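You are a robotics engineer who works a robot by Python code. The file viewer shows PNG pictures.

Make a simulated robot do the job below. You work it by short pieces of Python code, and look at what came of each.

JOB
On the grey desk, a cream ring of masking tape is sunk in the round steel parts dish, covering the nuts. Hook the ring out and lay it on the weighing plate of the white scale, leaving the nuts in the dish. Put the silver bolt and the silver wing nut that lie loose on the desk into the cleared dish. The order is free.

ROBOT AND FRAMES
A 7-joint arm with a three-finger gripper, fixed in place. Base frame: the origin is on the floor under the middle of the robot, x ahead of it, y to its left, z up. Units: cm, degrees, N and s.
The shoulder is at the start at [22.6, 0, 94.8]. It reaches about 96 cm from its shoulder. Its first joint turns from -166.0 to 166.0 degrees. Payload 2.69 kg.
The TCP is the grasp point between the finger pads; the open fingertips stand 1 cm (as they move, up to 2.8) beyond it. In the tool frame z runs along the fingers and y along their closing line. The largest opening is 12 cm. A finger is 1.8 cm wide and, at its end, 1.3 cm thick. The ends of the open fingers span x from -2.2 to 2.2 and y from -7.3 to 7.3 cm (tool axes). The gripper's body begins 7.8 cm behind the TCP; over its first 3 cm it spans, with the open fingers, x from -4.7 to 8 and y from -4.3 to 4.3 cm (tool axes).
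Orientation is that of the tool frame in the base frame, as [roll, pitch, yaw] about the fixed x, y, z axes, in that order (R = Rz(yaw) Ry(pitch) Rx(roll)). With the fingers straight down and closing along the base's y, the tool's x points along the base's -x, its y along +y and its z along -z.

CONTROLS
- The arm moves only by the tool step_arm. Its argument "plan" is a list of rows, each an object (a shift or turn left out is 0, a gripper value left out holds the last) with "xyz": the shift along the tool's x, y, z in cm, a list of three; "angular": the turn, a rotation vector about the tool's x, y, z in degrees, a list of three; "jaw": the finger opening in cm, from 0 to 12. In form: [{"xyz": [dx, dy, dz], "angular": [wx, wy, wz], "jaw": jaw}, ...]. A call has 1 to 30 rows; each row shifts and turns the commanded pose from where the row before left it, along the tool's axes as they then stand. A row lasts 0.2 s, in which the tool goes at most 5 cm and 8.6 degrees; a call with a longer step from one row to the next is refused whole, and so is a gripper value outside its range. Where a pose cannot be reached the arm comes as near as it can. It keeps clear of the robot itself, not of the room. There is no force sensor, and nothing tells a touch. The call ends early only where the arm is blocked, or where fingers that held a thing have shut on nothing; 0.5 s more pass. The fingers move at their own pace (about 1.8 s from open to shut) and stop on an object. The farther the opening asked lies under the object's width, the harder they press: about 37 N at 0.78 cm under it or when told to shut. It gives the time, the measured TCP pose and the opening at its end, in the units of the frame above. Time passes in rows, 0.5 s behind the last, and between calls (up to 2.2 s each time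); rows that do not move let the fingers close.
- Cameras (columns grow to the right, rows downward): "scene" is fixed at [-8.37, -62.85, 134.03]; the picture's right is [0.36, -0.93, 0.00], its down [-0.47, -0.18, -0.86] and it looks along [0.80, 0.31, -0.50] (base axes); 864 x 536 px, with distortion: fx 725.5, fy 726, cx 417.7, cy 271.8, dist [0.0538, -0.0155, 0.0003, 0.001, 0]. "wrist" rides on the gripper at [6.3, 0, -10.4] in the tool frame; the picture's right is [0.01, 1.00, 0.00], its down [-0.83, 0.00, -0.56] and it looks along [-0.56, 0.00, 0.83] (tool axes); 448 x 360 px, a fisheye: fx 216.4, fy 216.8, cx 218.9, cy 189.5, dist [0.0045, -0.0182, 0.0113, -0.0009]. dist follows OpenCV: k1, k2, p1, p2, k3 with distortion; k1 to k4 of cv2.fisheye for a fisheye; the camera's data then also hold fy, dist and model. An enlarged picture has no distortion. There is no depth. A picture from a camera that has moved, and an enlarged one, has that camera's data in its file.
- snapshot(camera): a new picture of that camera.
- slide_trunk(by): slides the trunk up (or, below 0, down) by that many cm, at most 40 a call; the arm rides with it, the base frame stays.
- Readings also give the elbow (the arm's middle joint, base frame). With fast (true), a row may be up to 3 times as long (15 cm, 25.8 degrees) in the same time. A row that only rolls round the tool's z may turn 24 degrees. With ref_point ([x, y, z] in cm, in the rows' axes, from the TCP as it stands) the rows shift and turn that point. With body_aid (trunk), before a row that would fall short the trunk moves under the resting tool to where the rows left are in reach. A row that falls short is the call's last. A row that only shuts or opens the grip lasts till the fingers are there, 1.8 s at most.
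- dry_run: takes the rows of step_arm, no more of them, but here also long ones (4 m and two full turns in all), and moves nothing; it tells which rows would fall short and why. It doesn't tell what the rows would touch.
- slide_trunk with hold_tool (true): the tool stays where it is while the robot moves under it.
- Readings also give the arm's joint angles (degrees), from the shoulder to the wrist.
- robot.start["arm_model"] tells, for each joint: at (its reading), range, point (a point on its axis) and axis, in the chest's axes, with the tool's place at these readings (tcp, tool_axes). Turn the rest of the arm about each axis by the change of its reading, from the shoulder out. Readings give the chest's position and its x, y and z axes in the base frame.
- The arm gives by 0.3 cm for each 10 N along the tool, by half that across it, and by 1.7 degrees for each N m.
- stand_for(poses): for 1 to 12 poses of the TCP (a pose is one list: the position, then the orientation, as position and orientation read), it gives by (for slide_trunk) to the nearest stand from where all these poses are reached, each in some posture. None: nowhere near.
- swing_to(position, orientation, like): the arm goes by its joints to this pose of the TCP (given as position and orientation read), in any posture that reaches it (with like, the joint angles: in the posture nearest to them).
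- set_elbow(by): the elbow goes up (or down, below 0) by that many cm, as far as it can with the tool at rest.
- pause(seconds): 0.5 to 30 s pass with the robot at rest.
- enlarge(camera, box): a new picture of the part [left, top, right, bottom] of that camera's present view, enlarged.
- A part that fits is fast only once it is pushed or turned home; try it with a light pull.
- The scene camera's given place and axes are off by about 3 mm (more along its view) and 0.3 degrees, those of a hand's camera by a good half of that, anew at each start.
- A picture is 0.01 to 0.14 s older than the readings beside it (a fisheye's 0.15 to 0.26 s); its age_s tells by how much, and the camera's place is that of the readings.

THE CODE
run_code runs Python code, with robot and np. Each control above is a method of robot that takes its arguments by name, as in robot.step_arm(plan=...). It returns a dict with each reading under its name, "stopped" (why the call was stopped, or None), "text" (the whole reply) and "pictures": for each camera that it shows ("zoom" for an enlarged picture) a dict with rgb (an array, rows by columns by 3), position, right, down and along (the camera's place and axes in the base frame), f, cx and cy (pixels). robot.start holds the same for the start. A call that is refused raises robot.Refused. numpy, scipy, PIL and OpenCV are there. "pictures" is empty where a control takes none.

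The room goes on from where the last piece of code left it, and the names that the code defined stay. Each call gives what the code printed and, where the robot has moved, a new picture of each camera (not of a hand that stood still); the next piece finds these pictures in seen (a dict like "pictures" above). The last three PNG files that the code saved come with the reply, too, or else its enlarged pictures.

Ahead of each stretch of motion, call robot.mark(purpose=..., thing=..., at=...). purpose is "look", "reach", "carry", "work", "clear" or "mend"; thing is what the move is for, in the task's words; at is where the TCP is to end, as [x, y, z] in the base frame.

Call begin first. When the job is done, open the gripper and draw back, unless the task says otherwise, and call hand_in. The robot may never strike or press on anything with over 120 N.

Request:
begin()

```text
The code runs in /workdir/runs/start0.
clock: 0.0
position: [41.66, -27.17, 96.31]
orientation: [-179.8, 0.1, 180.0]
gripper_width: 11.99
joint angles: [-15.3, 113.9, 59.6, 121.1, 53.4, 100.8, 64.0]
elbow: [54.91, 5.71, 110.9]
trunk travel left (down, up): [-52.5, 8.8]
chest position: [12.53, -0.0, 94.82]
chest axes: [[1.0, 0.0002, 0.0], [-0.0002, 1.0, 0.0], [0.0, 0.0, 1.0]]
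at 0 s; pictures: scene, wrist
```

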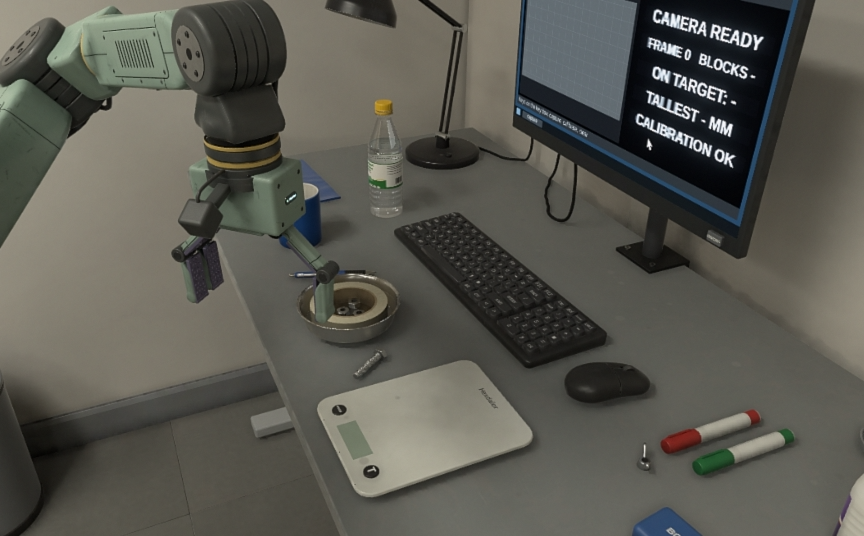

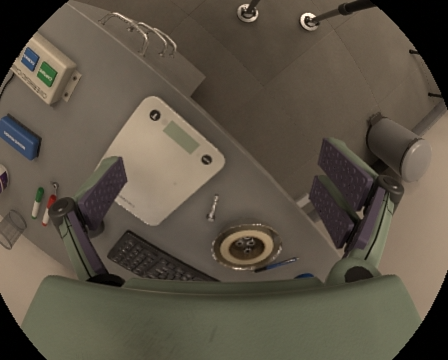

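```python
print({k:v for k,v in robot.start.items() if k!='pictures'})
for k,p in robot.start['pictures'].items():
    print(k,{a:b for a,b in p.items() if a!='rgb'})
z1=robot.enlarge(camera='scene',box=[280,250,424,390])
z2=robot.enlarge(camera='scene',box=[610,425,690,490])
z3=robot.enlarge(camera='wrist',box=[195,185,295,280])
print(z1['text'])
for z in (z1,z2,z3):
    p=z['pictures']['zoom']; print(p['rgb'].shape,{a:b for a,b in p.items() if a!='rgb'})
```

```text
{'stopped': None, 'text': 'clock: 0.0\nposition: [41.66, -27.17, 96.31]\norientation: [-179.8, 0.1, 180.0]\ngripper_width: 11.99\njoint angles: [-15.3, 113.9, 59.6, 121.1, 53.4, 100.8, 64.0]\nelbow: [54.91, 5.71, 110.9]\ntrunk travel left (down, up): [-52.5, 8.8]\nchest position: [12.53, -0.0, 94.82]\nchest axes: [[1.0, 0.0002, 0.0], [-0.0002, 1.0, 0.0], [0.0, 0.0, 1.0]]', 'clock': 0.0, 'position': [41.66, -27.17, 96.31], 'orientation': [-179.8, 0.1, 180.0], 'gripper_width': 11.99, 'joint angles': [-15.3, 113.9, 59.6, 121.1, 53.4, 100.8, 64.0], 'elbow': [54.91, 5.71, 110.9], 'trunk travel left (down, up)': [-52.5, 8.8], 'chest position': [12.53, -0.0, 94.82], 'chest axes': [[1.0, 0.0002, 0.0], [-0.0002, 1.0, 0.0], [0.0, 0.0, 1.0]], 'arm_model': {'at': [-15.26, 113.88, 59.57, 121.09, 53.44, 100.75, 64.0], 'range': [[-164.0, 164.0], [-66.0, 124.0], [-147.0, 147.0], [2.0, 147.0], [-164.0, 164.0], [-115.0, 115.0], [-172.0, 172.0]], 'point': [[10.0, 0.0, 10.0], [10.0, 0.0, 0.0], [19.53, 2.6, 4.37], [41.86, 5.54, 16.21], [39.62, -5.52, 20.43], [29.08, -27.13, 25.03], [29.08, -27.14, 18.03]], 'axis': [[0.0, 0.0, -1.0], [0.2632, -0.9647, 0.0], [0.8822, 0.2407, 0.4048], [0.47, -0.3968, -0.7884], [-0.4305, -0.8829, 0.1876], [0.8989, -0.4382, 0.0009], [0.0003, -0.0013, -1.0]], 'slides': [False, False, False, False, False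, False, False], 'tcp': [29.09, -27.16, 1.49], 'tool_axes': [[-1.0, -0.0002, -0.0003], [-0.0002, 1.0, -0.0013], [0.0003, -0.0013, -1.0]]}}
scene {'position': array([ -8.37, -62.85, 134.03]), 'right': array([ 0.3626, -0.932 ,  0.    ]), 'down': array([-0.4702, -0.1829, -0.8634]), 'along': array([ 0.8047,  0.3131, -0.5045]), 'f': 725.5, 'cx': 417.7, 'cy': 271.8, 'fy': 726.0, 'dist': array([ 0.0538, -0.0155,  0.0003,  0.001 ,  0.    ]), 'model': 'radial', 'age_s': 0.093}
wrist {'position': array([ 35.43, -27.26, 106.82]), 'right': array([-0.0044,  1.    , -0.0021]), 'down': array([0.8313, 0.0048, 0.5558]), 'along': array([ 5.558e-01,  6.000e-04, -8.314e-01]), 'f': 216.4, 'cx': 218.9, 'cy': 189.5, 'fy': 216.8, 'dist': array([ 0.0045, -0.0182,  0.0113, -0.0009]), 'model': 'fisheye', 'age_s': 0.202}
3.85 times; it has an f, cx and cy of its own
(538, 864, 3) {'position': array([ -8.37, -62.85, 134.03]), 'right': array([ 0.3626, -0.932 ,  0.    ]), 'down': array([-0.4702, -0.1829, -0.8634]), 'along': array([ 0.8047,  0.3131, -0.5045]), 'f': 2790.6, 'cx': 684.2, 'cy': 83.8, 'age_s': 0.093}
(538, 864, 3) {'position': array([ -8.37, -62.85, 134.03]), 'right': array([ 0.3626, -0.932 ,  0.    ]), 'down': array([-0.4702, -0.1829, -0.8634]), 'along': array([ 0.8047,  0.3131, -0.5045]), 'f': 6040.5, 'cx': -1482.7, 'cy': -1261.8, 'age_s': 0.093}
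(448, 448, 3) {'position': array([ 35.43, -27.26, 106.82]), 'right': array([-0.0044,  1.    , -0.0021]), 'down': array([0.8313, 0.0048, 0.5558]), 'along': array([ 5.558e-01,  6.000e-04, -8.314e-01]), 'f': 879.1, 'cx': 103.6, 'cy': 29.2, 'age_s': 0.202}
at 0 s; pictures: 002_zoom.png, 003_zoom.png, 004_zoom.png
```

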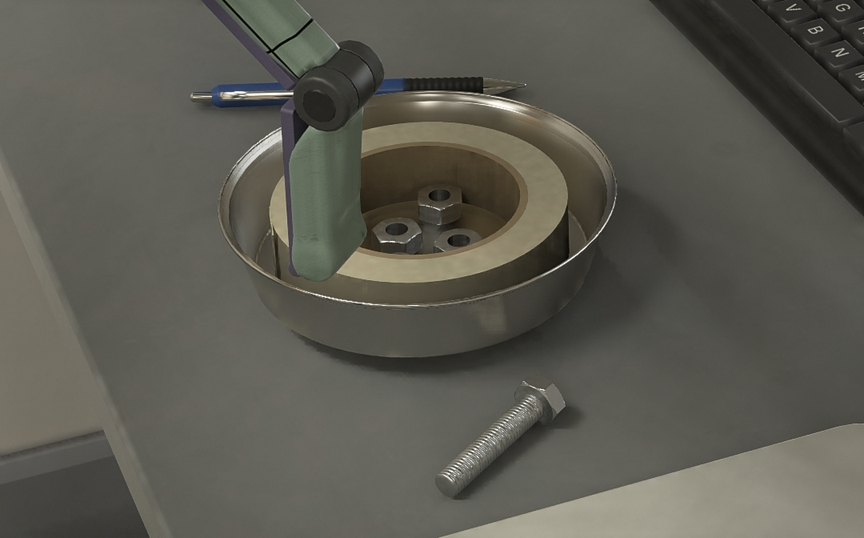

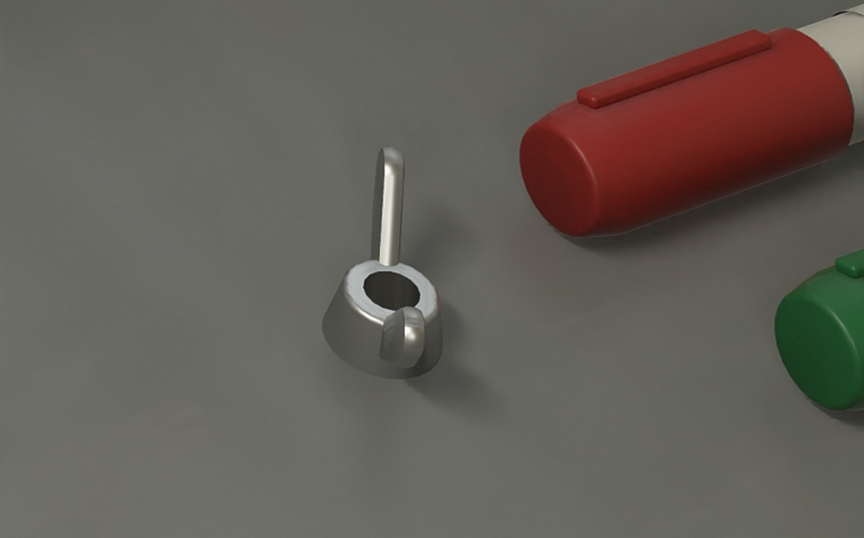

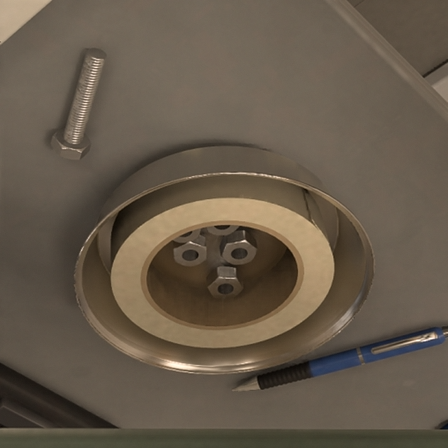

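```python
import cv2
from scipy.spatial.transform import Rotation as Rot
from scipy.optimize import least_squares
from PIL import Image
def ray(p,uv):
    u,v=uv
    K=np.array([[p['f'],0,p['cx']],[0,p.get('fy',p['f']),p['cy']],[0,0,1]])
    pt=np.array([[[u,v]]],float)
    if p.get('model')=='fisheye': x,y=cv2.fisheye.undistortPoints(pt,K,np.array(p['dist']))[0,0]
    elif p.get('model')=='radial': x,y=cv2.undistortPoints(pt,K,np.array(p['dist']))[0,0]
    else: x,y=(u-p['cx'])/p['f'],(v-p['cy'])/p['f']
    d=x*np.array(p['right'])+y*np.array(p['down'])+np.array(p['along'])
    return np.array(p['position'],float),d/np.linalg.norm(d)
def proj(p,X):
    X=np.atleast_2d(np.array(X,float))
    c=(X-p['position'])@np.array([p['right'],p['down'],p['along']]).T
    K=np.array([[p['f'],0,p['cx']],[0,p.get('fy',p['f']),p['cy']],[0,0,1]])
    if p.get('model')=='fisheye': return cv2.fisheye.projectPoints(c.reshape(-1,1,3),np.zeros(3),np.zeros(3),K,np.array(p['dist']))[0].reshape(-1,2)
    if p.get('model')=='radial': return cv2.projectPoints(c.reshape(-1,1,3),np.zeros(3),np.zeros(3),K,np.array(p['dist']))[0].reshape(-1,2)
    return c[:,:2]/c[:,2:]*p['f']+[p['cx'],p['cy']]
def tri(*obs):
    A=np.zeros((3,3));b=np.zeros(3);rs=[]
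    for p,uv in obs:
        o,d=ray(p,uv);M=np.eye(3)-np.outer(d,d);A+=M;b+=M@o;rs.append((o,M))
    X=np.linalg.solve(A,b)
    return X.round(2),[round(float(np.linalg.norm(M@(X-o))),2) for o,M in rs]
def onz(p,uv,z):
    o,d=ray(p,uv);return o+d*(z-o[2])/d[2]
S1=z1['pictures']['zoom'];S2=z2['pictures']['zoom'];W1=z3['pictures']['zoom']
S0=robot.start['pictures']['scene'];W0=robot.start['pictures']['wrist']
print('pen tip',tri((S1,(526,85)),(W1,(232,390))))
print('nut a',tri((S1,(440,195)),(W1,(226,288))))
print('nut b',tri((S1,(397,229)),(W1,(239,253))))
print('nut c',tri((S1,(458,240)),(W1,(190,255))))
print('bolt tip',tri((S1,(447,484)),(W1,(96,53))))
print('bolt head',tri((S1,(541,400)),(W1,(71,145))))
z4=robot.enlarge(camera='wrist',box=[25,165,85,225]);W2=z4['pictures']['zoom']
z5=robot.enlarge(camera='wrist',box=[90,90,230,230]);W3=z5['pictures']['zoom']
z6=robot.enlarge(camera='scene',box=[300,345,550,505]);S3=z6['pictures']['zoom']
```

```text
pen tip (array([ 85.44, -19.  ,  73.38]), [0.2, 0.2])
nut a (array([ 73.67, -20.59,  75.16]), [0.22, 0.22])
nut b (array([ 70.73, -20.18,  75.3 ]), [0.2, 0.2])
nut c (array([ 70.82, -22.72,  75.36]), [0.19, 0.19])
bolt tip (array([ 59.09, -27.7 ,  73.77]), [0.23, 0.23])
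bolt head (array([ 64.53, -28.89,  73.91]), [0.17, 0.17])
at 0 s; pictures: 005_zoom.png, 006_zoom.png, 007_zoom.png
```

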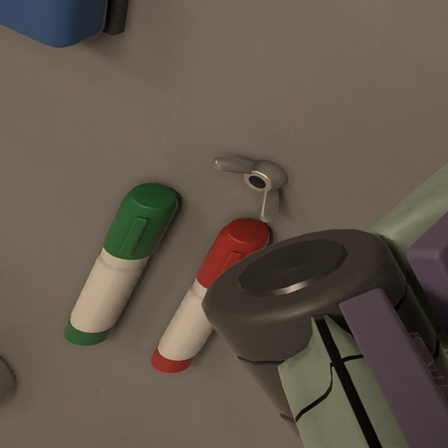

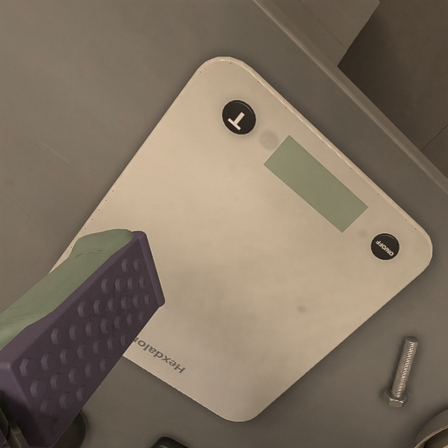

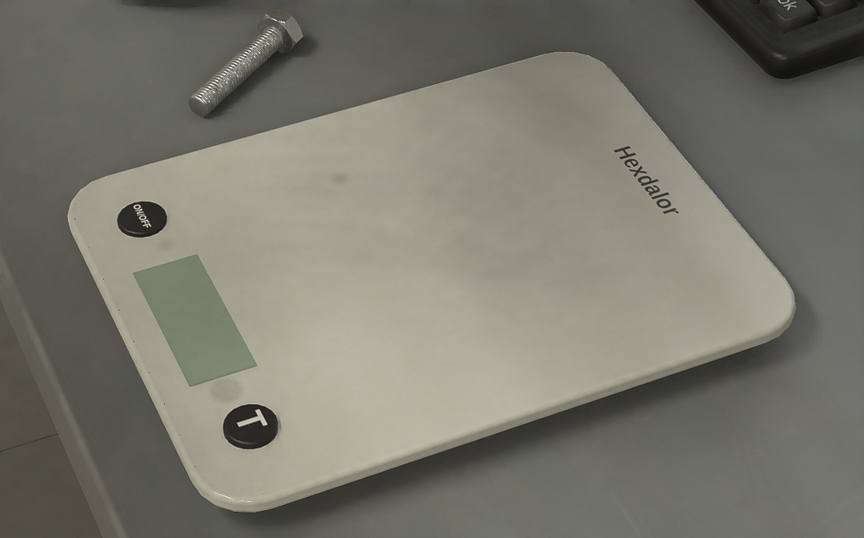

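```python
for n,a,b in [('d1',(133,273),(368,209)),('d2',(197,254),(343,232)),('d3',(257,365),(264,163)),('d4',(190,386),(289,135)),('T',(250,424),(238,117)),('on',(141,217),(385,246)),('spot',(340,178),(302,309)),('H',(624,150),(181,370))]:
    print(n,tri((S3,a),(W3,b)))
print('wn hole',tri((S2,(391,290)),(W2,(257,182))))
print('wn far wing',tri((S2,(392,155)),(W2,(263,219))))
print('wn near wing',tri((S2,(410,322)),(W2,(217,162))))
def fitcirc(obs,x0):
    def res(x):
        r=[]
        for p,pts in obs:
            for uv in pts:
                X=onz(p,uv,x[2]); r.append(np.hypot(X[0]-x[0],X[1]-x[1])-x[3])
        return r
    s=least_squares(res,x0);return s.x.round(2),np.round(s.fun,2)
print('ring outer',fitcirc([(S1,[(568,195),(420,283),(430,122),(272,205),(520,256),(520,142)]),(W1,[(111,275),(334,268),(222,197),(222,347),(150,329),(300,325)])],[72,-21,77,5]))
print('ring inner',fitcirc([(S1,[(520,198),(420,254),(425,146),(490,236),(490,161)]),(W1,[(147,277),(298,274),(222,225),(222,326)])],[72,-21,77,4]))
print('dish',fitcirc([(S1,[(617,190),(218,210),(410,307),(430,91),(560,269),(280,281)]),(W1,[(75,280),(374,272),(225,172),(225,374)])],[72,-21,77,7]))
a=robot.enlarge(camera='scene',box=[150,150,370,340])
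b=robot.enlarge(camera='wrist',box=[290,120,420,290])
c=robot.enlarge(camera='wrist',box=[215,215,280,275]);W4=c['pictures']['zoom']; SG=a['pictures']['zoom'];WG=b['pictures']['zoom']
```

```text
d1 (array([ 48.55, -30.28,  75.02]), [0.14, 0.14])
d2 (array([ 50.13, -31.93,  75.03]), [0.22, 0.22])
d3 (array([ 45.85, -36.16,  75.1 ]), [0.24, 0.24])
d4 (array([ 44.23, -34.51,  75.11]), [0.19, 0.19])
T (array([ 43.24, -37.13,  75.28]), [0.2, 0.2])
on (array([ 50.93, -29.35,  75.28]), [0.21, 0.21])
spot (array([ 55.81, -35.06,  74.95]), [0.21, 0.21])
H (array([ 61.06, -44.37,  75.  ]), [0.2, 0.2])
wn hole (array([ 57.06, -64.68,  74.06]), [0.23, 0.23])
wn far wing (array([ 58.58, -64.38,  75.08]), [0.23, 0.23])
wn near wing (array([ 55.38, -64.93,  75.04]), [0.29, 0.29])
ring outer (array([ 70.44, -21.26,  77.13,   5.55]), array([ 0.25, -0.15,  0.32, -0.22, -0.03,  0.21,  0.  ,  0.05,  0.26,
       -0.27, -0.42,  0.01]))
ring inner (array([ 70.12, -21.38,  77.42,   3.81]), array([ 0.21, -0.19,  0.12,  0.06,  0.12, -0.16,  0.04,  0.14, -0.33]))
dish (array([ 70.45, -21.33,  77.49,   7.44]), array([ 0.14, -0.09, -0.06,  0.25,  0.07, -0.22, -0.17,  0.1 ,  0.28,
       -0.3 ]))
at 0 s; pictures: 008_zoom.png, 009_zoom.png, 010_zoom.png
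```

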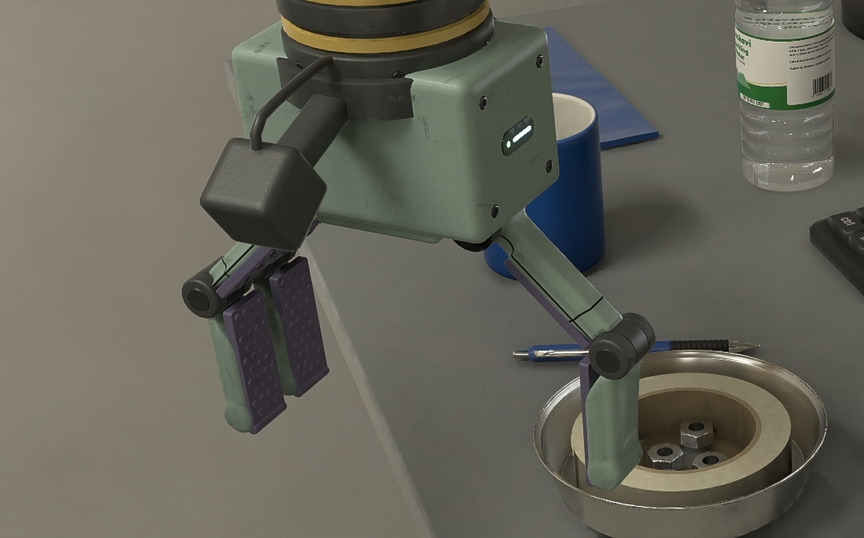

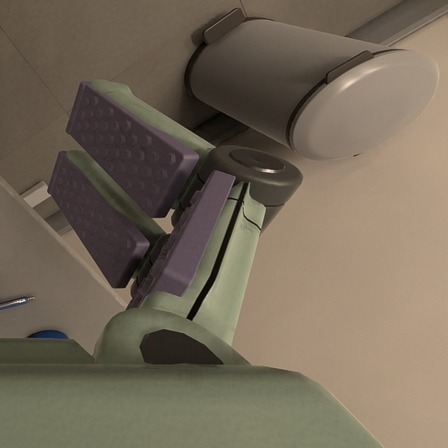

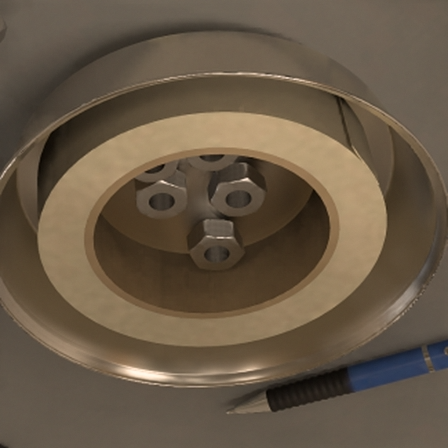

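```python
from scipy.spatial.transform import Slerp
from scipy.interpolate import CubicSpline
cur=dict(robot.start)
def Rof(o): return Rot.from_euler('xyz',o,degrees=True)
def down(yaw=0): return Rot.from_euler('z',yaw,degrees=True)*Rof([180,0,180])
def rounded(P,rad):
    P=[np.array(p,float) for p in P];out=[P[0]]
    for i in range(1,len(P)-1):
        a,b,c=P[i-1],P[i],P[i+1];r=rad[i-1] if hasattr(rad,'__len__') else rad
        la,lc=np.linalg.norm(b-a),np.linalg.norm(c-b)
        ra=min(r,la*(1 if i==1 else .5));rc=min(r,lc*(1 if i==len(P)-2 else .5))
        s=b+(a-b)/la*ra;e=b+(c-b)/lc*rc
        for t in np.linspace(0,1,15): out.append((1-t)**2*s+2*t*(1-t)*b+t*t*e)
    out.append(P[-1]);return np.array(out)
def mkplan(wps,R1=None,jaw=None,step=3.5,rad=4,turn=(0,1),jaw_at=0,n=None):
    p0=np.array(cur['position'],float);R0=Rof(cur['orientation'])
    if R1 is None:R1=R0
    C=rounded([p0]+list(wps),rad);s=np.r_[0,np.cumsum(np.linalg.norm(np.diff(C,axis=0),axis=1))]
    ang=np.degrees((R0.inv()*R1).magnitude())
    if n is None: n=int(min(30,max(2,np.ceil(1.5*s[-1]/step),np.ceil(1.5*ang/7.5/(turn[1]-turn[0])))))
    sl=Slerp([0,1],Rot.concatenate([R0,R1]));rows=[];pp,Rp=p0,R0
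    for i in range(1,n+1):
        t=i/n;u=3*t*t-2*t**3
        p=np.array([np.interp(u*s[-1],s,C[:,k]) for k in range(3)])
        R=sl(float(np.clip((u-turn[0])/(turn[1]-turn[0]),0,1)))
        row={'xyz':Rp.inv().apply(p-pp).tolist(),'angular':np.degrees((Rp.inv()*R).as_rotvec()).tolist()}
        if jaw is not None and u>=jaw_at: row['jaw']=float(jaw)
        rows.append(row);pp,Rp=p,R
    return rows
def run(rows,**k):
    global cur
    cur=robot.step_arm(plan=rows,**k);print(cur['text']);return cur
pl=mkplan([[70.3,-21.6,89],[70.3,-21.6,84]],down(0),jaw=3.2,rad=[12],step=4)
print(len(pl));print(robot.dry_run(plan=pl)['text'])
for n,uv in [('mug base',(303,240)),('bottle',(386,210)),('kb corner',(528,366)),('kb corner2',(394,236)),('mouse',(606,388)),('red end',(667,448)),('green end',(700,470)),('eraser',(650,535))]: print(n,onz(S0,uv,73.3).round(1))
for uv in [(68,212),(100,178),(555,52),(605,64),(795,300),(770,329),(250,502),(195,482)]: print(onz(S3,uv,75.05).round(1))
```

```text
13
every row is in reach
mug base [91.6 -1.9 73.3]
bottle [108.4 -10.8  73.3]
kb corner [ 70.4 -48.3  73.3]
kb corner2 [ 98.9 -16.5  73.3]
mouse [ 69.5 -58.7  73.3]
red end [ 61.1 -66.9  73.3]
green end [ 58.9 -70.6  73.3]
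eraser [ 47.7 -66.4  73.3]
[ 50.7 -26.7  75. ]
[ 52.8 -26.9  75. ]
[ 66.1 -40.1  75.1]
[ 66.  -42.2  75. ]
[ 55.7 -52.2  75.1]
[ 54.  -51.8  75. ]
[ 40.6 -38.5  75. ]
[ 40.8 -36.5  75. ]
at 0 s; pictures: scene, wrist
```

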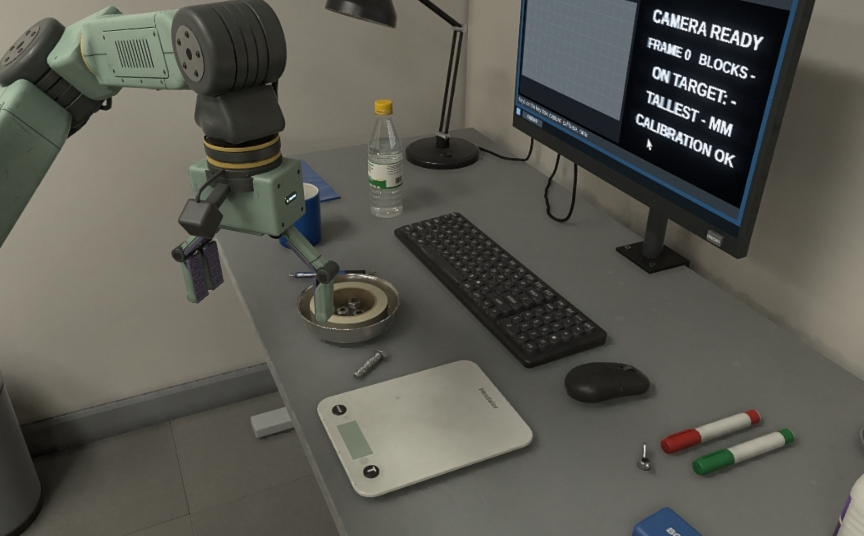

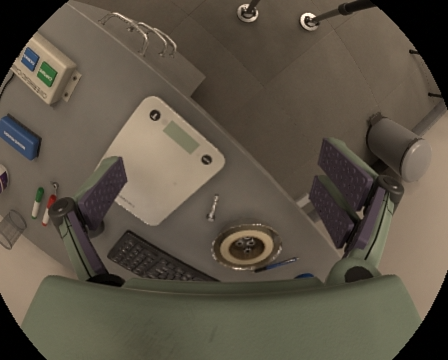

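```python
robot.mark(purpose='reach',thing='ring of masking tape',at=[70.3,-21.6,78.5])
pl=mkplan([[70.3,-21.6,91],[70.3,-21.6,83.5]],down(0),jaw=3.0,rad=[12],step=4)
r=run(pl)
PA=dict(cur)
SA=robot.enlarge(camera='scene',box=[280,230,424,360])['pictures']['zoom']
WA0=robot.snapshot(camera='wrist')['pictures']['wrist']
WA=robot.enlarge(camera='wrist',box=[110,30,330,250])['pictures']['zoom']
```

```text
clock: 3.0
position: [70.31, -21.65, 83.45]
orientation: [180.0, -0.1, 180.0]
gripper_width: 2.99
joint angles: [-23.9, 99.4, 80.8, 95.0, 79.6, 98.3, 107.4]
elbow: [56.54, 11.1, 101.22]
joints allow a turn about the tool's z of: [60.0, -280.0]
trunk travel left (down, up): [-52.5, 8.8]
chest position: [12.53, -0.0, 94.77]
chest axes: [[1.0, 0.0, 0.0], [0.0, 1.0, 0.0], [0.0, 0.0, 1.0]]
at 3 s; pictures: scene, wrist, 014_zoom.png, 016_zoom.png
```

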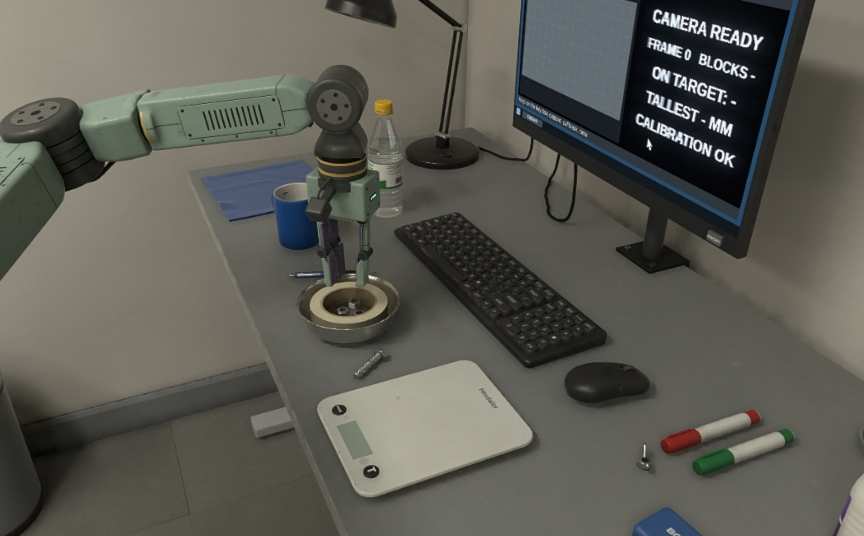

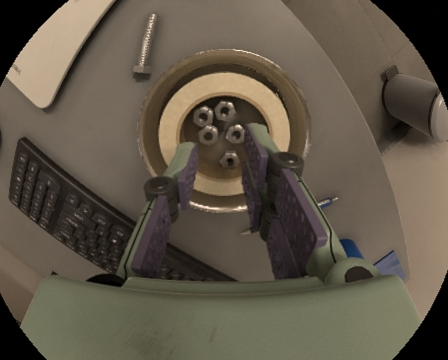

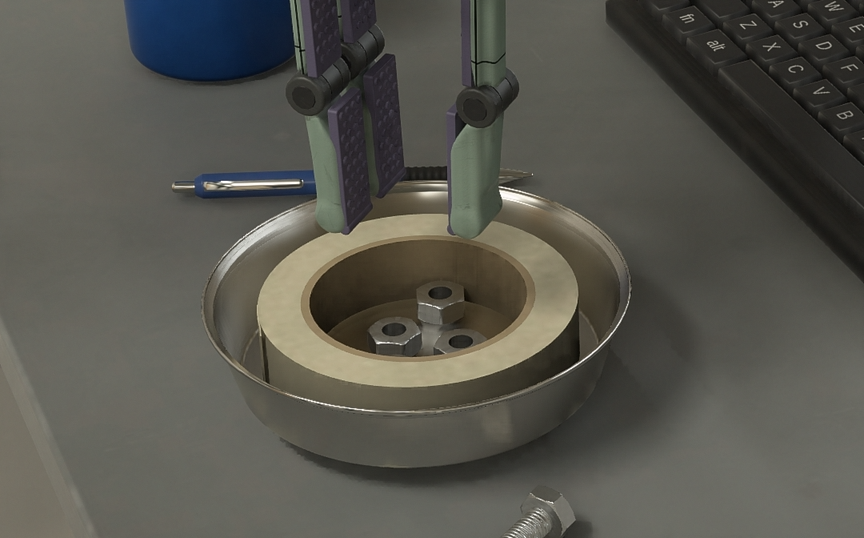

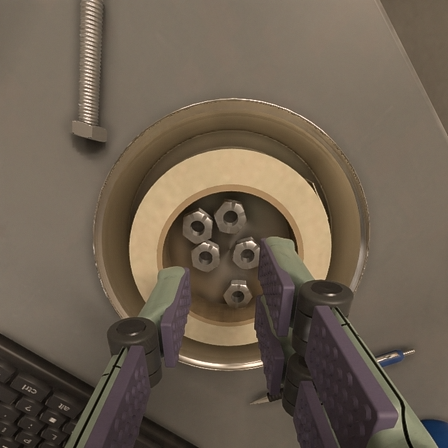

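```python
WB=robot.enlarge(camera='wrist',box=[150,60,300,210])['pictures']['zoom']
WC=robot.enlarge(camera='wrist',box=[105,5,185,85])['pictures']['zoom']
SB=robot.enlarge(camera='scene',box=[305,240,395,296])['pictures']['zoom']
def save(p,name,k=2): Image.fromarray(p['rgb']).resize((p['rgb'].shape[1]*k,p['rgb'].shape[0]*k),Image.BICUBIC).save(name)
save(WB,'wb.png');save(WC,'wc.png');save(SB,'sb.png',1)
print({a:b for a,b in WB.items() if a!='rgb'})
```

```text
{'position': array([ 64.11, -21.66,  93.91]), 'right': array([-4.e-03,  1.e+00,  8.e-04]), 'down': array([0.8321, 0.003 , 0.5545]), 'along': array([ 0.5545,  0.0029, -0.8322]), 'f': 538.9, 'cx': 203.7, 'cy': 391.5, 'age_s': 0.205}
at 3 s; pictures: wb.png, wc.png, sb.png
```

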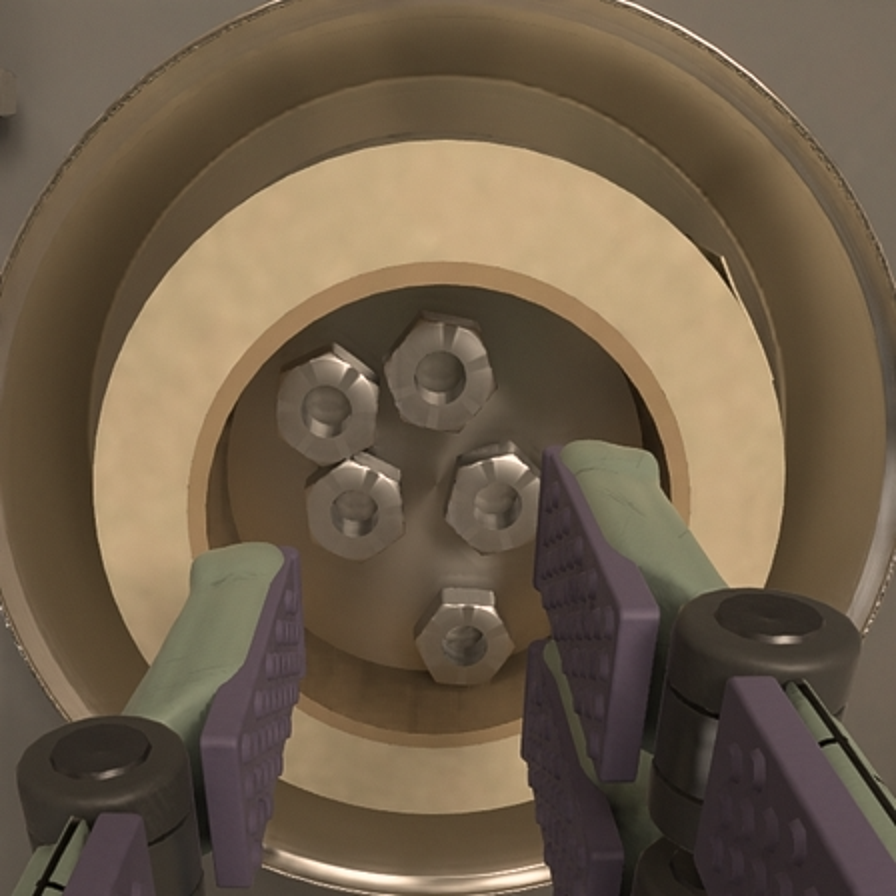

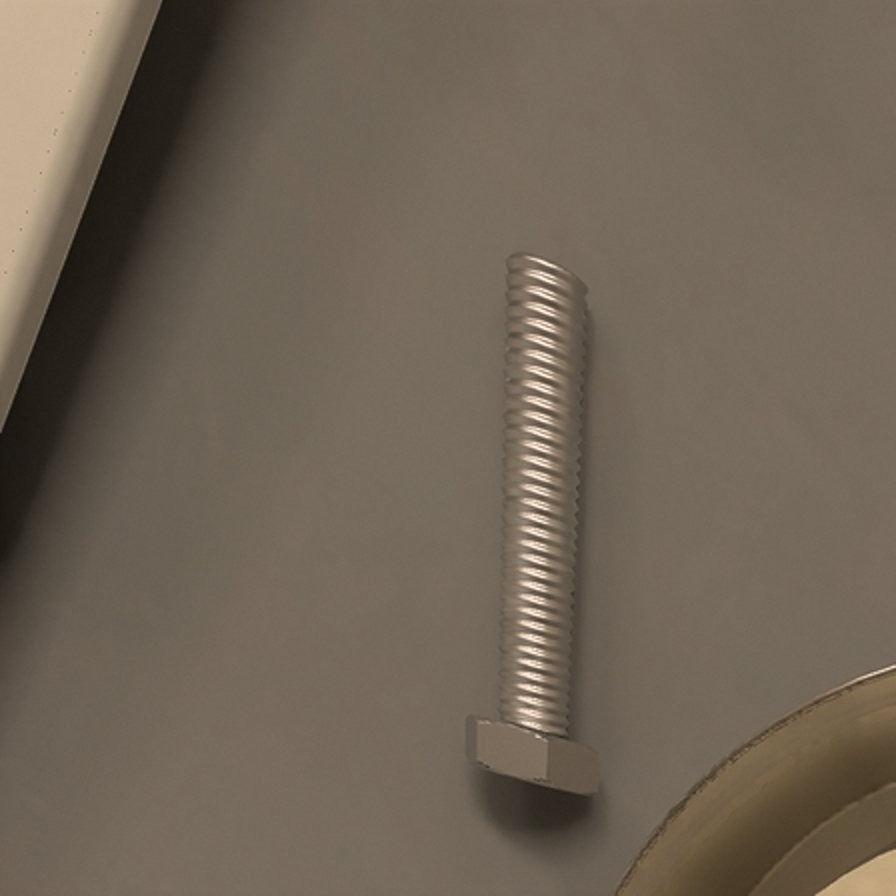

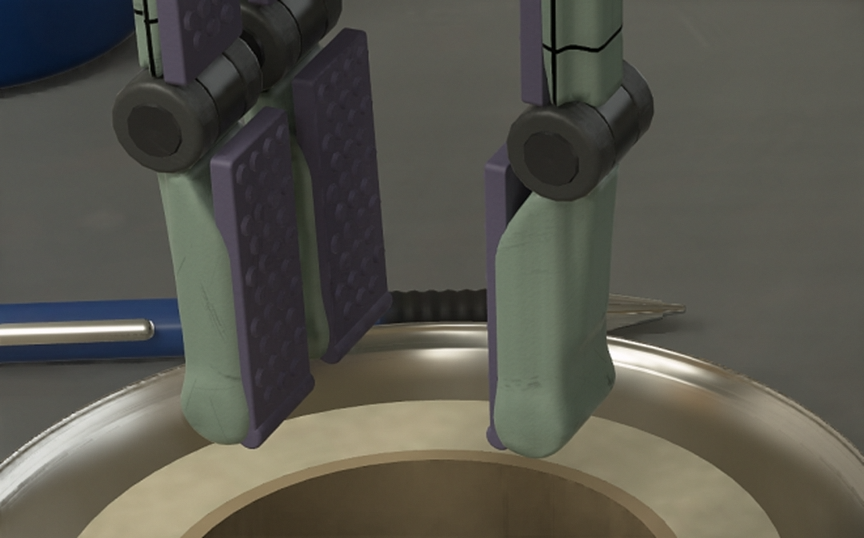

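```python
h=lambda u,v:((u+.5)/2-.5,(v+.5)/2-.5)
OBS={'a':[(SA,(441,293)),(W4,(217,253)),(WB,h(464,645))],
'b':[(SA,(394,330)),(W4,(238,197)),(WB,h(496,508))],
'c':[(SA,(461,342)),(W4,(162,201)),(WB,h(353,514))],
'pen':[(SA,(534,174)),(W4,(226,413)),(WA,(251,404))],
'wn':[(S2,(391,290)),(W2,(257,182))],
'ftip':[(SB,(258,445)),(WB,h(545,450))],
'ftop':[(SB,(232,160)),(WB,h(607,778))],
'f2tip':[(SB,(335,360)),(WB,h(530,643))],
'f1top':[(SB,(486,165)),(WB,h(250,885))],
'f1tip':[(SB,(490,443)),(WB,h(297,550))]}
for n,a,b in [('d1',(133,273),(368,209)),('d2',(197,254),(343,232)),('d3',(257,365),(264,163)),('d4',(190,386),(289,135)),('T',(250,424),(238,117)),('on',(141,217),(385,246)),('spot',(340,178),(302,309))]: OBS[n]=[(S3,a),(W3,b)]
def is_scene(p): return p['position'][2]>130
def corr(p,x=None):
    x=CAL if x is None else x
    c=x[:6] if is_scene(p) else x[6:12]
    M=np.array([p['right'],p['down'],p['along']]).T
    q=dict(p);q['position']=p['position']+M@c[:3];M2=M@Rot.from_rotvec(np.radians(c[3:])).as_matrix()
    q['right'],q['down'],q['along']=M2.T;return q
def ba(extra):
    names=list(OBS);X0=np.array([tri(*OBS[n])[0] for n in names])
    def res(x):
        r=list(x[:12]/np.array([.3,.3,.5,.3,.3,.3,.17,.17,.25,.17,.17,.17]));P=dict(zip(names,x[12:].reshape(-1,3)))
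        for n in names:
            for p,uv in OBS[n]:
                r+=list((proj(corr(p,x),P[n])[0]-uv)/p['f']/(0.0005 if is_scene(p) else 0.002))
        return np.array(r+extra(P))
    s=least_squares(res,np.r_[np.zeros(12),X0.ravel()]);cov=np.sqrt(np.diag(np.linalg.inv(s.jac.T@s.jac)))
    print('cost',s.cost,'cal',s.x[:12].round(2))
    for i,n in enumerate(names): print(n,s.x[12+3*i:15+3*i].round(2),cov[12+3*i:15+3*i].round(2))
    return s.x[:12]
T=np.array(PA['position'])
ex=lambda P:[((P['ftip'][1]+P['f1tip'][1])/2-T[1])/.05,(P['f1tip'][0]-(T[0]-.85))/.1,(P['ftip'][0]-(T[0]-2.1))/.1,(P['ftip'][2]-(T[2]-2.75))/.15]
CAL=ba(ex)
cSA,cWB,cW4,cWA=corr(SA),corr(WB),corr(W4),corr(WA)
print('outer',fitcirc([(cSA,[(578,295),(257,310),(420,387),(430,214)]),(cWB,[h(92,480),h(786,470),h(445,140),h(440,814),h(200,232),h(680,231)]),(cW4,[(38,238),(387,226),(212,112),(212,346)])],[72,-21,77,5]))
print('inner',fitcirc([(cSA,[(527,294),(309,303),(420,357),(422,239)]),(cWB,[h(206,510),h(672,490),h(440,285),h(440,733),h(300,328),h(580,326)]),(cW4,[(93,238),(329,230),(212,154),(212,314)])],[72,-21,77,4]))
print('dish',fitcirc([(cSA,[(632,290),(201,305),(415,412),(425,181)]),(cWA,[(93,245),(369,240),(232,98),(228,372)])],[72,-21,77,7]))
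```

```text
cost 155.42138404107118 cal [ 0.92 -0.73 -0.58 -0.51 -0.42  0.96 -0.04 -0.29  0.89 -0.81 -0.04 -0.11]
a [ 73.49 -20.69  75.3 ] [0.1  0.06 0.18]
b [ 70.87 -20.19  75.24] [0.09 0.06 0.17]
c [ 71.05 -22.66  75.16] [0.09 0.06 0.17]
pen [ 85.33 -19.04  73.32] [0.23 0.09 0.25]
wn [ 57.79 -65.01  73.  ] [0.17 0.18 0.23]
ftip [ 68.14 -20.17  80.91] [0.07 0.05 0.13]
ftop [ 69.71 -19.86  85.06] [0.12 0.07 0.17]
f2tip [ 70.49 -20.2   81.04] [0.1  0.06 0.17]
f1top [ 70.95 -23.15  85.06] [0.1  0.06 0.15]
f1tip [ 69.48 -23.08  80.68] [0.07 0.05 0.15]
d1 [ 48.86 -30.16  74.78] [0.13 0.08 0.22]
d2 [ 50.5  -31.83  74.74] [0.13 0.08 0.21]
d3 [ 46.33 -36.04  74.64] [0.12 0.09 0.21]
d4 [ 44.67 -34.36  74.68] [0.11 0.09 0.21]
T [ 43.73 -36.99  74.76] [0.11 0.09 0.21]
on [ 51.22 -29.28  75.11] [0.14 0.08 0.22]
spot [ 56.23 -34.99  74.56] [0.16 0.08 0.21]
outer (array([ 70.88, -21.24,  76.83,   5.53]), array([ 0.14,  0.13, -0.08,  0.24, -0.17, -0.11, -0.05, -0.24, -0.05,
       -0.05,  0.08, -0.05,  0.21, -0.03]))
inner (array([ 70.79, -21.26,  76.93,   3.75]), array([ 0.13,  0.07, -0.05,  0.22, -0.18, -0.05, -0.06, -0.2 , -0.07,
       -0.01,  0.09, -0.09,  0.22, -0.03]))
dish (array([ 71.03, -21.15,  77.06,   7.39]), array([ 0.23,  0.2 ,  0.  ,  0.21, -0.17, -0.23,  0.01, -0.25]))
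at 3 s; pictures: none, as the robot has not moved
```

```python
OBS['ftop']=[(SB,(232,160)),(WB,h(620,600))]
OBS['f1top']=[(SB,(486,165)),(WB,h(241,738))]
ex=lambda P:[((P['ftop'][1]+P['f1top'][1])/2-T[1])/.05,((P['ftip'][1]+P['f1tip'][1])/2-T[1])/.05,(P['f1tip'][0]-(T[0]-.87))/.1,(P['ftip'][0]-(T[0]-2.15))/.1,(P['f1top'][0]-(T[0]-.87))/.1,(P['ftop'][0]-(T[0]-2.15))/.1,(P['ftip'][2]-(T[2]-2.72))/.15]
CAL=ba(ex)
cSA,cWB,cW4,cWA=corr(SA),corr(WB),corr(W4),corr(WA)
print('outer',fitcirc([(cSA,[(578,295),(257,310),(420,387),(430,214)]),(cWB,[h(92,480),h(786,470),h(445,140),h(440,814),h(200,232),h(680,231)]),(cW4,[(38,238),(387,226),(212,112),(212,346)])],[72,-21,77,5]))
print('inner',fitcirc([(cSA,[(527,294),(309,303),(420,357),(422,239)]),(cWB,[h(206,510),h(672,490),h(440,285),h(440,733),h(300,328),h(580,326)]),(cW4,[(93,238),(329,230),(212,154),(212,314)])],[72,-21,77,4]))
print('dish',fitcirc([(cSA,[(632,290),(201,305),(415,412),(425,181)]),(cWA,[(93,245),(369,240),(232,98),(228,372)])],[72,-21,77,7]))
print('inner bottom',fitcirc([(cSA,[(331,331),(370,308),(410,301),(480,308),(505,323)]),(cWB,[h(226,470),h(310,630),h(400,667),h(520,650),h(640,430)]),(cW4,[(128,200),(160,243),(260,243),(305,200)])],[71,-21,74,4]))
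```

```text
cost 7.334277417000338 cal [-0.11  0.09 -0.09 -0.07  0.03  0.03 -0.14  0.15 -0.01 -0.01  0.06 -0.07]
a [ 73.58 -20.66  75.15] [0.09 0.06 0.18]
b [ 70.85 -20.16  75.11] [0.08 0.06 0.17]
c [ 70.96 -22.73  75.16] [0.08 0.05 0.16]
pen [ 85.61 -18.93  73.2 ] [0.23 0.09 0.25]
wn [ 57.11 -64.75  73.97] [0.17 0.18 0.23]
ftip [ 68.16 -20.08  80.68] [0.06 0.04 0.13]
ftop [ 68.04 -19.96  85.45] [0.06 0.05 0.15]
f2tip [ 70.78 -20.07  80.67] [0.08 0.05 0.17]
f1top [ 69.49 -23.33  85.34] [0.06 0.04 0.14]
f1tip [ 69.48 -23.2   80.65] [0.06 0.04 0.15]
d1 [ 48.64 -30.29  74.77] [0.12 0.08 0.21]
d2 [ 50.23 -31.97  74.83] [0.13 0.08 0.21]
d3 [ 45.92 -36.23  74.93] [0.11 0.08 0.21]
d4 [ 44.28 -34.56  74.91] [0.11 0.08 0.21]
T [ 43.28 -37.19  75.11] [0.11 0.09 0.21]
on [ 51.05 -29.37  75.05] [0.14 0.08 0.22]
spot [ 55.87 -35.1   74.81] [0.15 0.08 0.21]
outer (array([ 70.69, -21.26,  76.89,   5.63]), array([-0.02, -0.  ,  0.02, -0.05,  0.01,  0.03, -0.01,  0.02,  0.03,
        0.  , -0.01, -0.  , -0.06,  0.02]))
inner (array([ 70.7 , -21.27,  76.91,   3.82]), array([-0.02, -0.  ,  0.04, -0.02, -0.03,  0.03, -0.02, -0.02,  0.01,
        0.03,  0.01, -0.05, -0.03,  0.07]))
dish (array([ 70.8 , -21.21,  77.11,   7.55]), array([-0.04, -0.  , -0.02, -0.06, -0.  , -0.01,  0.04,  0.09]))
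inner bottom (array([ 70.85, -21.03,  74.25,   3.66]), array([-0.04,  0.02, -0.06,  0.02, -0.02,  0.44,  0.24,  0.11, -0.03,
        0.  , -0.72, -0.04,  0.2 , -0.12]))
at 3 s; pictures: none, as the robot has not moved
```

```python
robot.mark(purpose='reach',thing='ring of masking tape',at=[70.7,-21.53,78.25])
pl=mkplan([[70.7,-21.53,81],[70.7,-21.53,78.25]],down(0),rad=[2],n=6)+[{'jaw':5.1}]
r=run(pl)
a=robot.enlarge(camera='scene',box=[280,230,424,360])['pictures']['zoom']
b=robot.enlarge(camera='wrist',box=[130,70,320,260])['pictures']['zoom']
save(a,'a.png',1);save(b,'b.png')
```

```text
clock: 4.9
position: [70.66, -21.43, 78.3]
orientation: [180.0, -0.2, 179.9]
gripper_width: 5.04
joint angles: [-24.6, 95.7, 84.9, 96.6, 83.6, 94.5, 107.5]
elbow: [56.61, 11.52, 98.8]
joints allow a turn about the tool's z of: [60.0, -290.0]
trunk travel left (down, up): [-52.5, 8.8]
chest position: [12.53, -0.0, 94.77]
chest axes: [[1.0, 0.0, 0.0], [0.0, 1.0, 0.0], [0.0, 0.0, 1.0]]
at 5 s; pictures: scene, wrist, a.png, b.png
```

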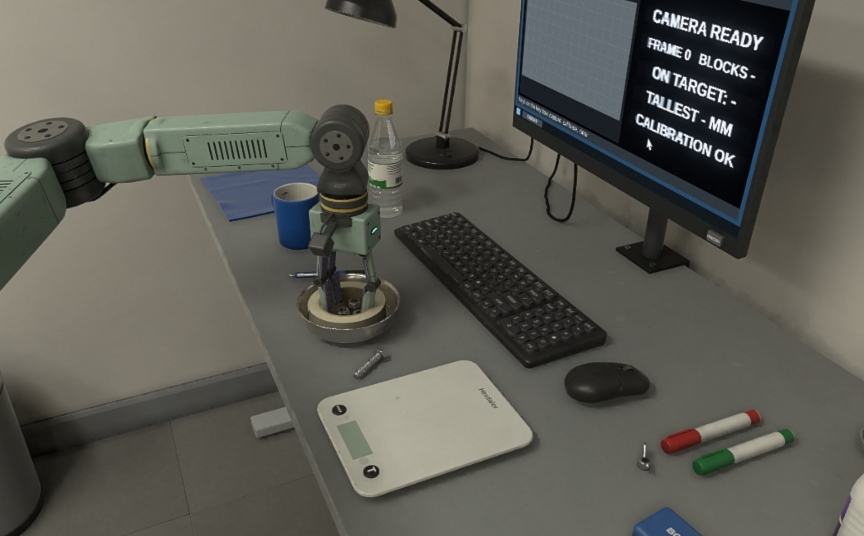

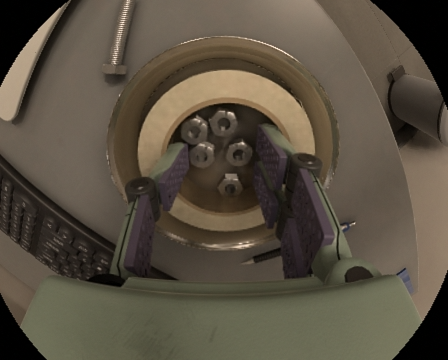

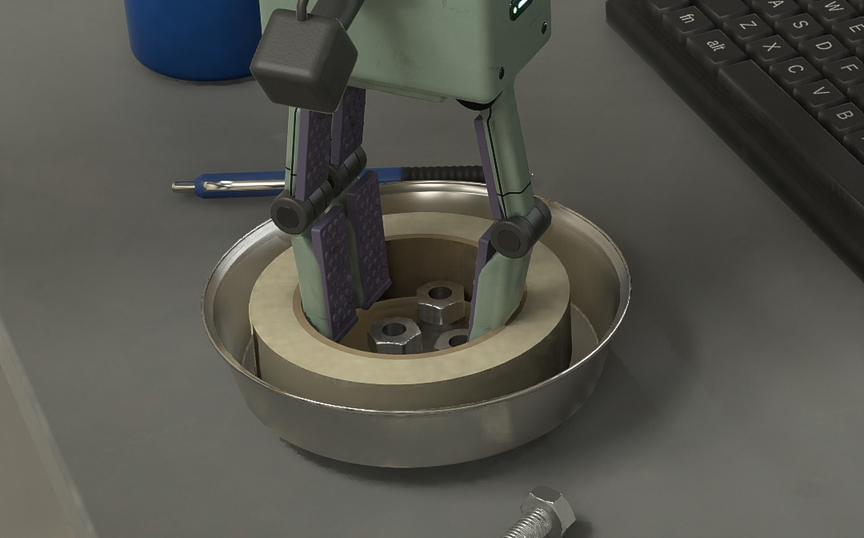

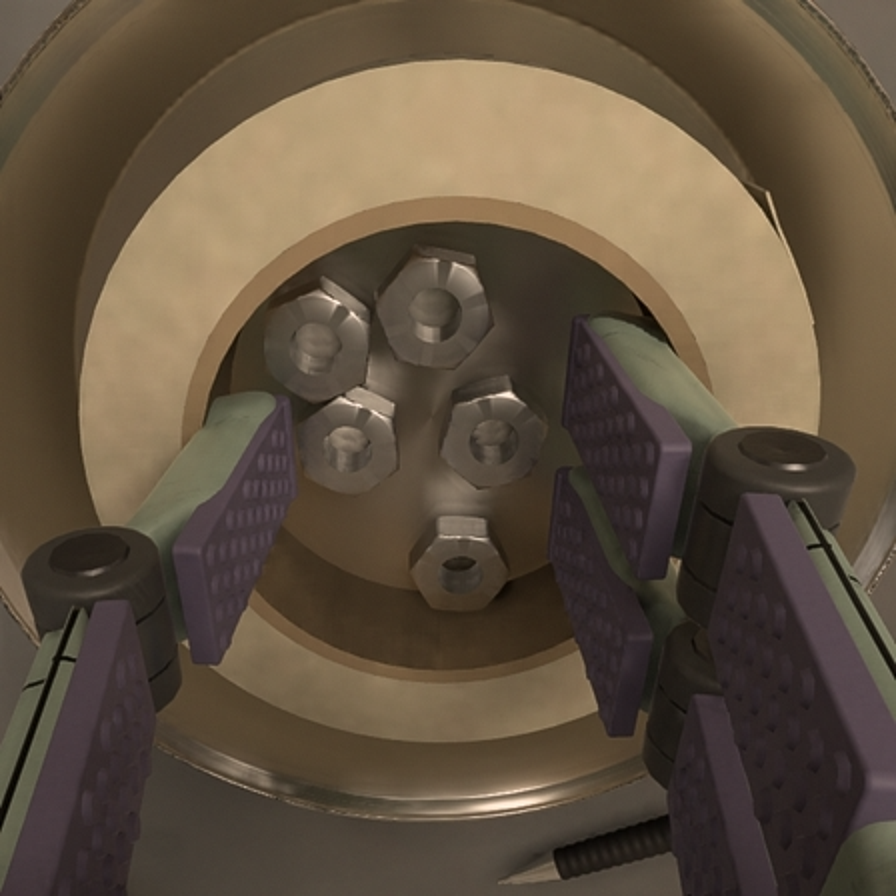

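```python
WG0=b
robot.mark(purpose='carry',thing='ring of masking tape',at=[55.3,-41.5,78.8])
r=run(mkplan([[70.68,-21.45,82.6]],n=7))
a=robot.enlarge(camera='scene',box=[280,230,424,360])['pictures']['zoom']
b=robot.enlarge(camera='wrist',box=[130,70,320,260])['pictures']['zoom']
save(a,'a.png',1);save(b,'b.png')
```

```text
clock: 6.6
position: [70.69, -21.64, 82.65]
orientation: [180.0, -0.1, 179.9]
gripper_width: 5.04
joint angles: [-24.0, 99.0, 81.6, 94.8, 80.2, 97.6, 108.1]
elbow: [56.36, 11.4, 100.76]
joints allow a turn about the tool's z of: [60.0, -290.0]
trunk travel left (down, up): [-52.5, 8.8]
chest position: [12.53, -0.0, 94.77]
chest axes: [[1.0, 0.0, 0.0], [0.0, 1.0, 0.0], [0.0, 0.0, 1.0]]
at 7 s; pictures: scene, wrist, a.png, b.png
```

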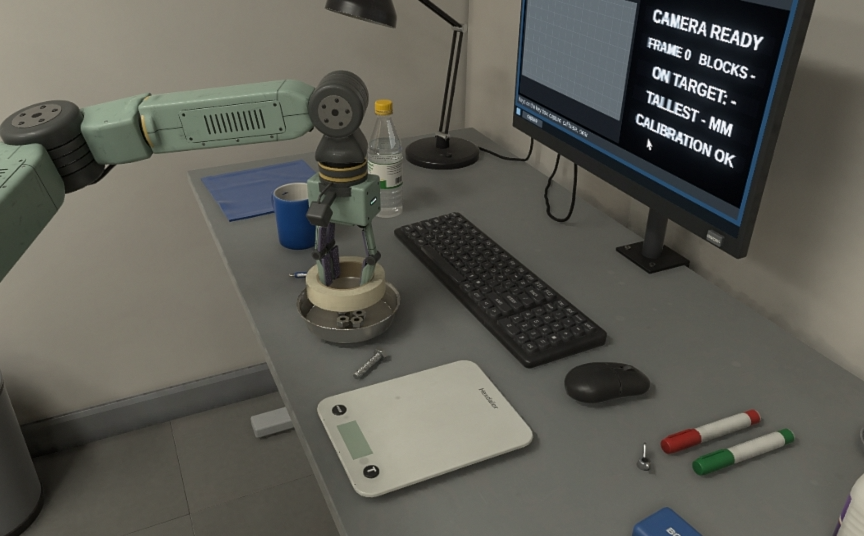

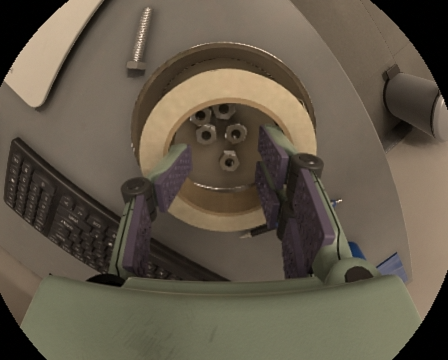

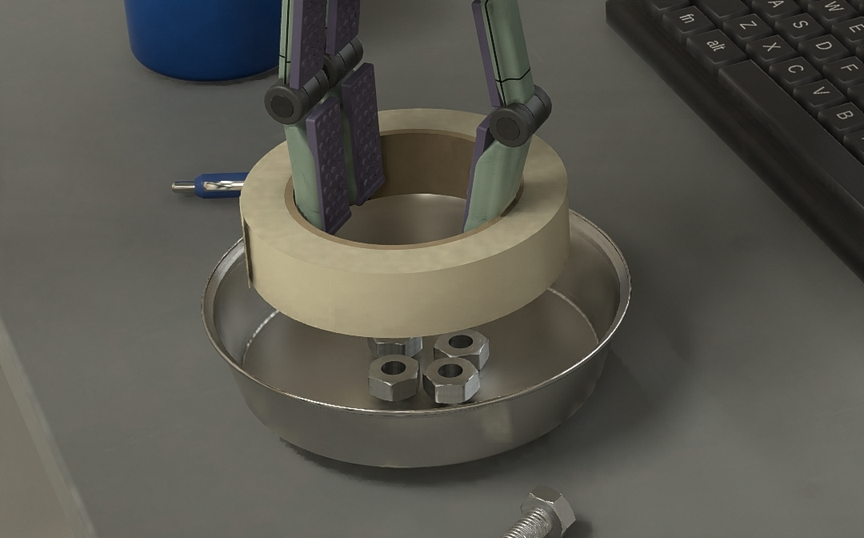

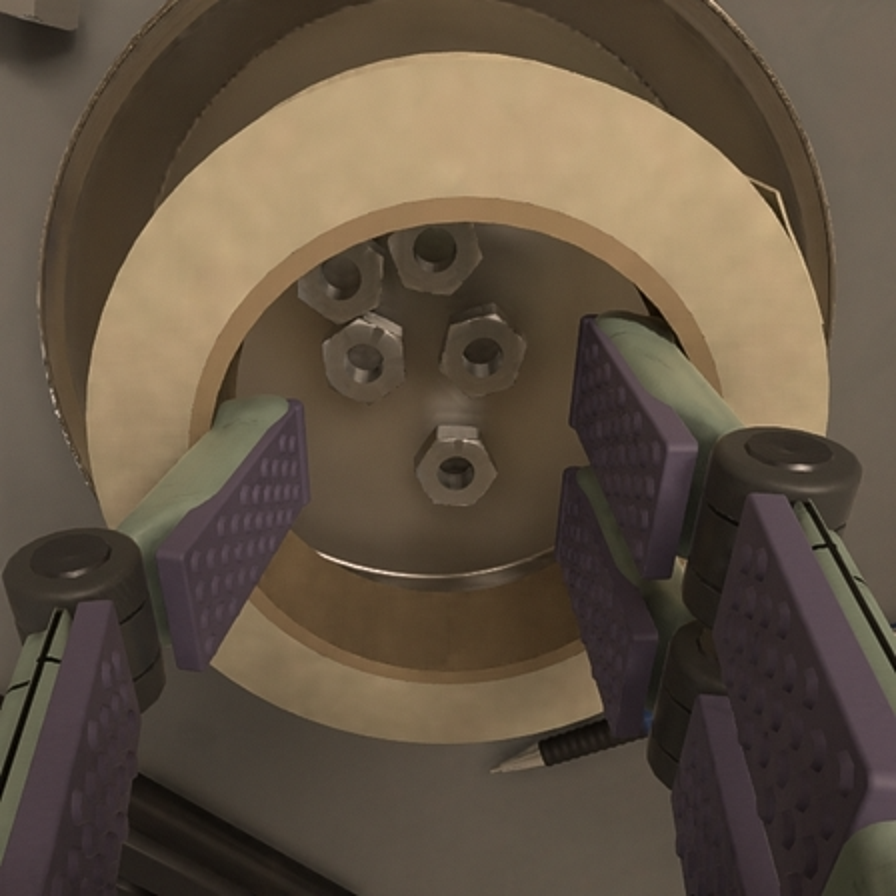

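```python
ca,cb=corr(a),corr(b)
top=fitcirc([(ca,[(568,183),(240,200),(405,273),(415,108)]),(cb,[h(87,430),h(829,405),h(460,53),h(455,744)])],[71,-21,81,5.6]);print(top)
c=top[0]
for uv in [(405,336),(300,319),(520,305)]:
    f=lambda z:np.hypot(*(onz(ca,uv,z[0])[:2]-c[:2]))-c[3]
    print('bottom z',least_squares(f,[78.7]).x)
print([onz(corr(S3),uv,74.85).round(1) for uv in [(68,212),(100,178),(555,52),(605,64),(795,300),(770,329),(250,502),(195,482)]])
print('nut d,e',tri((ca,(394,367)),(cb,h(434,249))),tri((ca,(450,370)),(cb,h(339,279))))
pl=mkplan([[66,-27.5,83.3],[54.7,-41.4,83],[54.7,-41.4,78.85]],down(0),rad=[4,3.5],step=3)
print(len(pl),robot.dry_run(plan=pl)['text'])
```

```text
(array([ 70.67, -20.86,  81.29,   5.65]), array([ 0.09, -0.14, -0.06, -0.08, -0.08,  0.13,  0.1 ,  0.04]))
bottom z [78.85984117]
bottom z [78.94221384]
bottom z [78.88187035]
[array([ 50.6, -26.7,  74.8]), array([ 52.7, -26.9,  74.8]), array([ 65.9, -40.1,  74.8]), array([ 65.9, -42.2,  74.8]), array([ 55.6, -52.2,  74.8]), array([ 53.9, -51.8,  74.8]), array([ 40.5, -38.4,  74.8]), array([ 40.6, -36.5,  74.8])]
nut d,e (array([ 68.57, -21.12,  75.17]), [0.13, 0.13]) (array([ 69.17, -23.04,  75.14]), [0.09, 0.09])
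15 every row is in reach
at 7 s; pictures: scene, wrist
```

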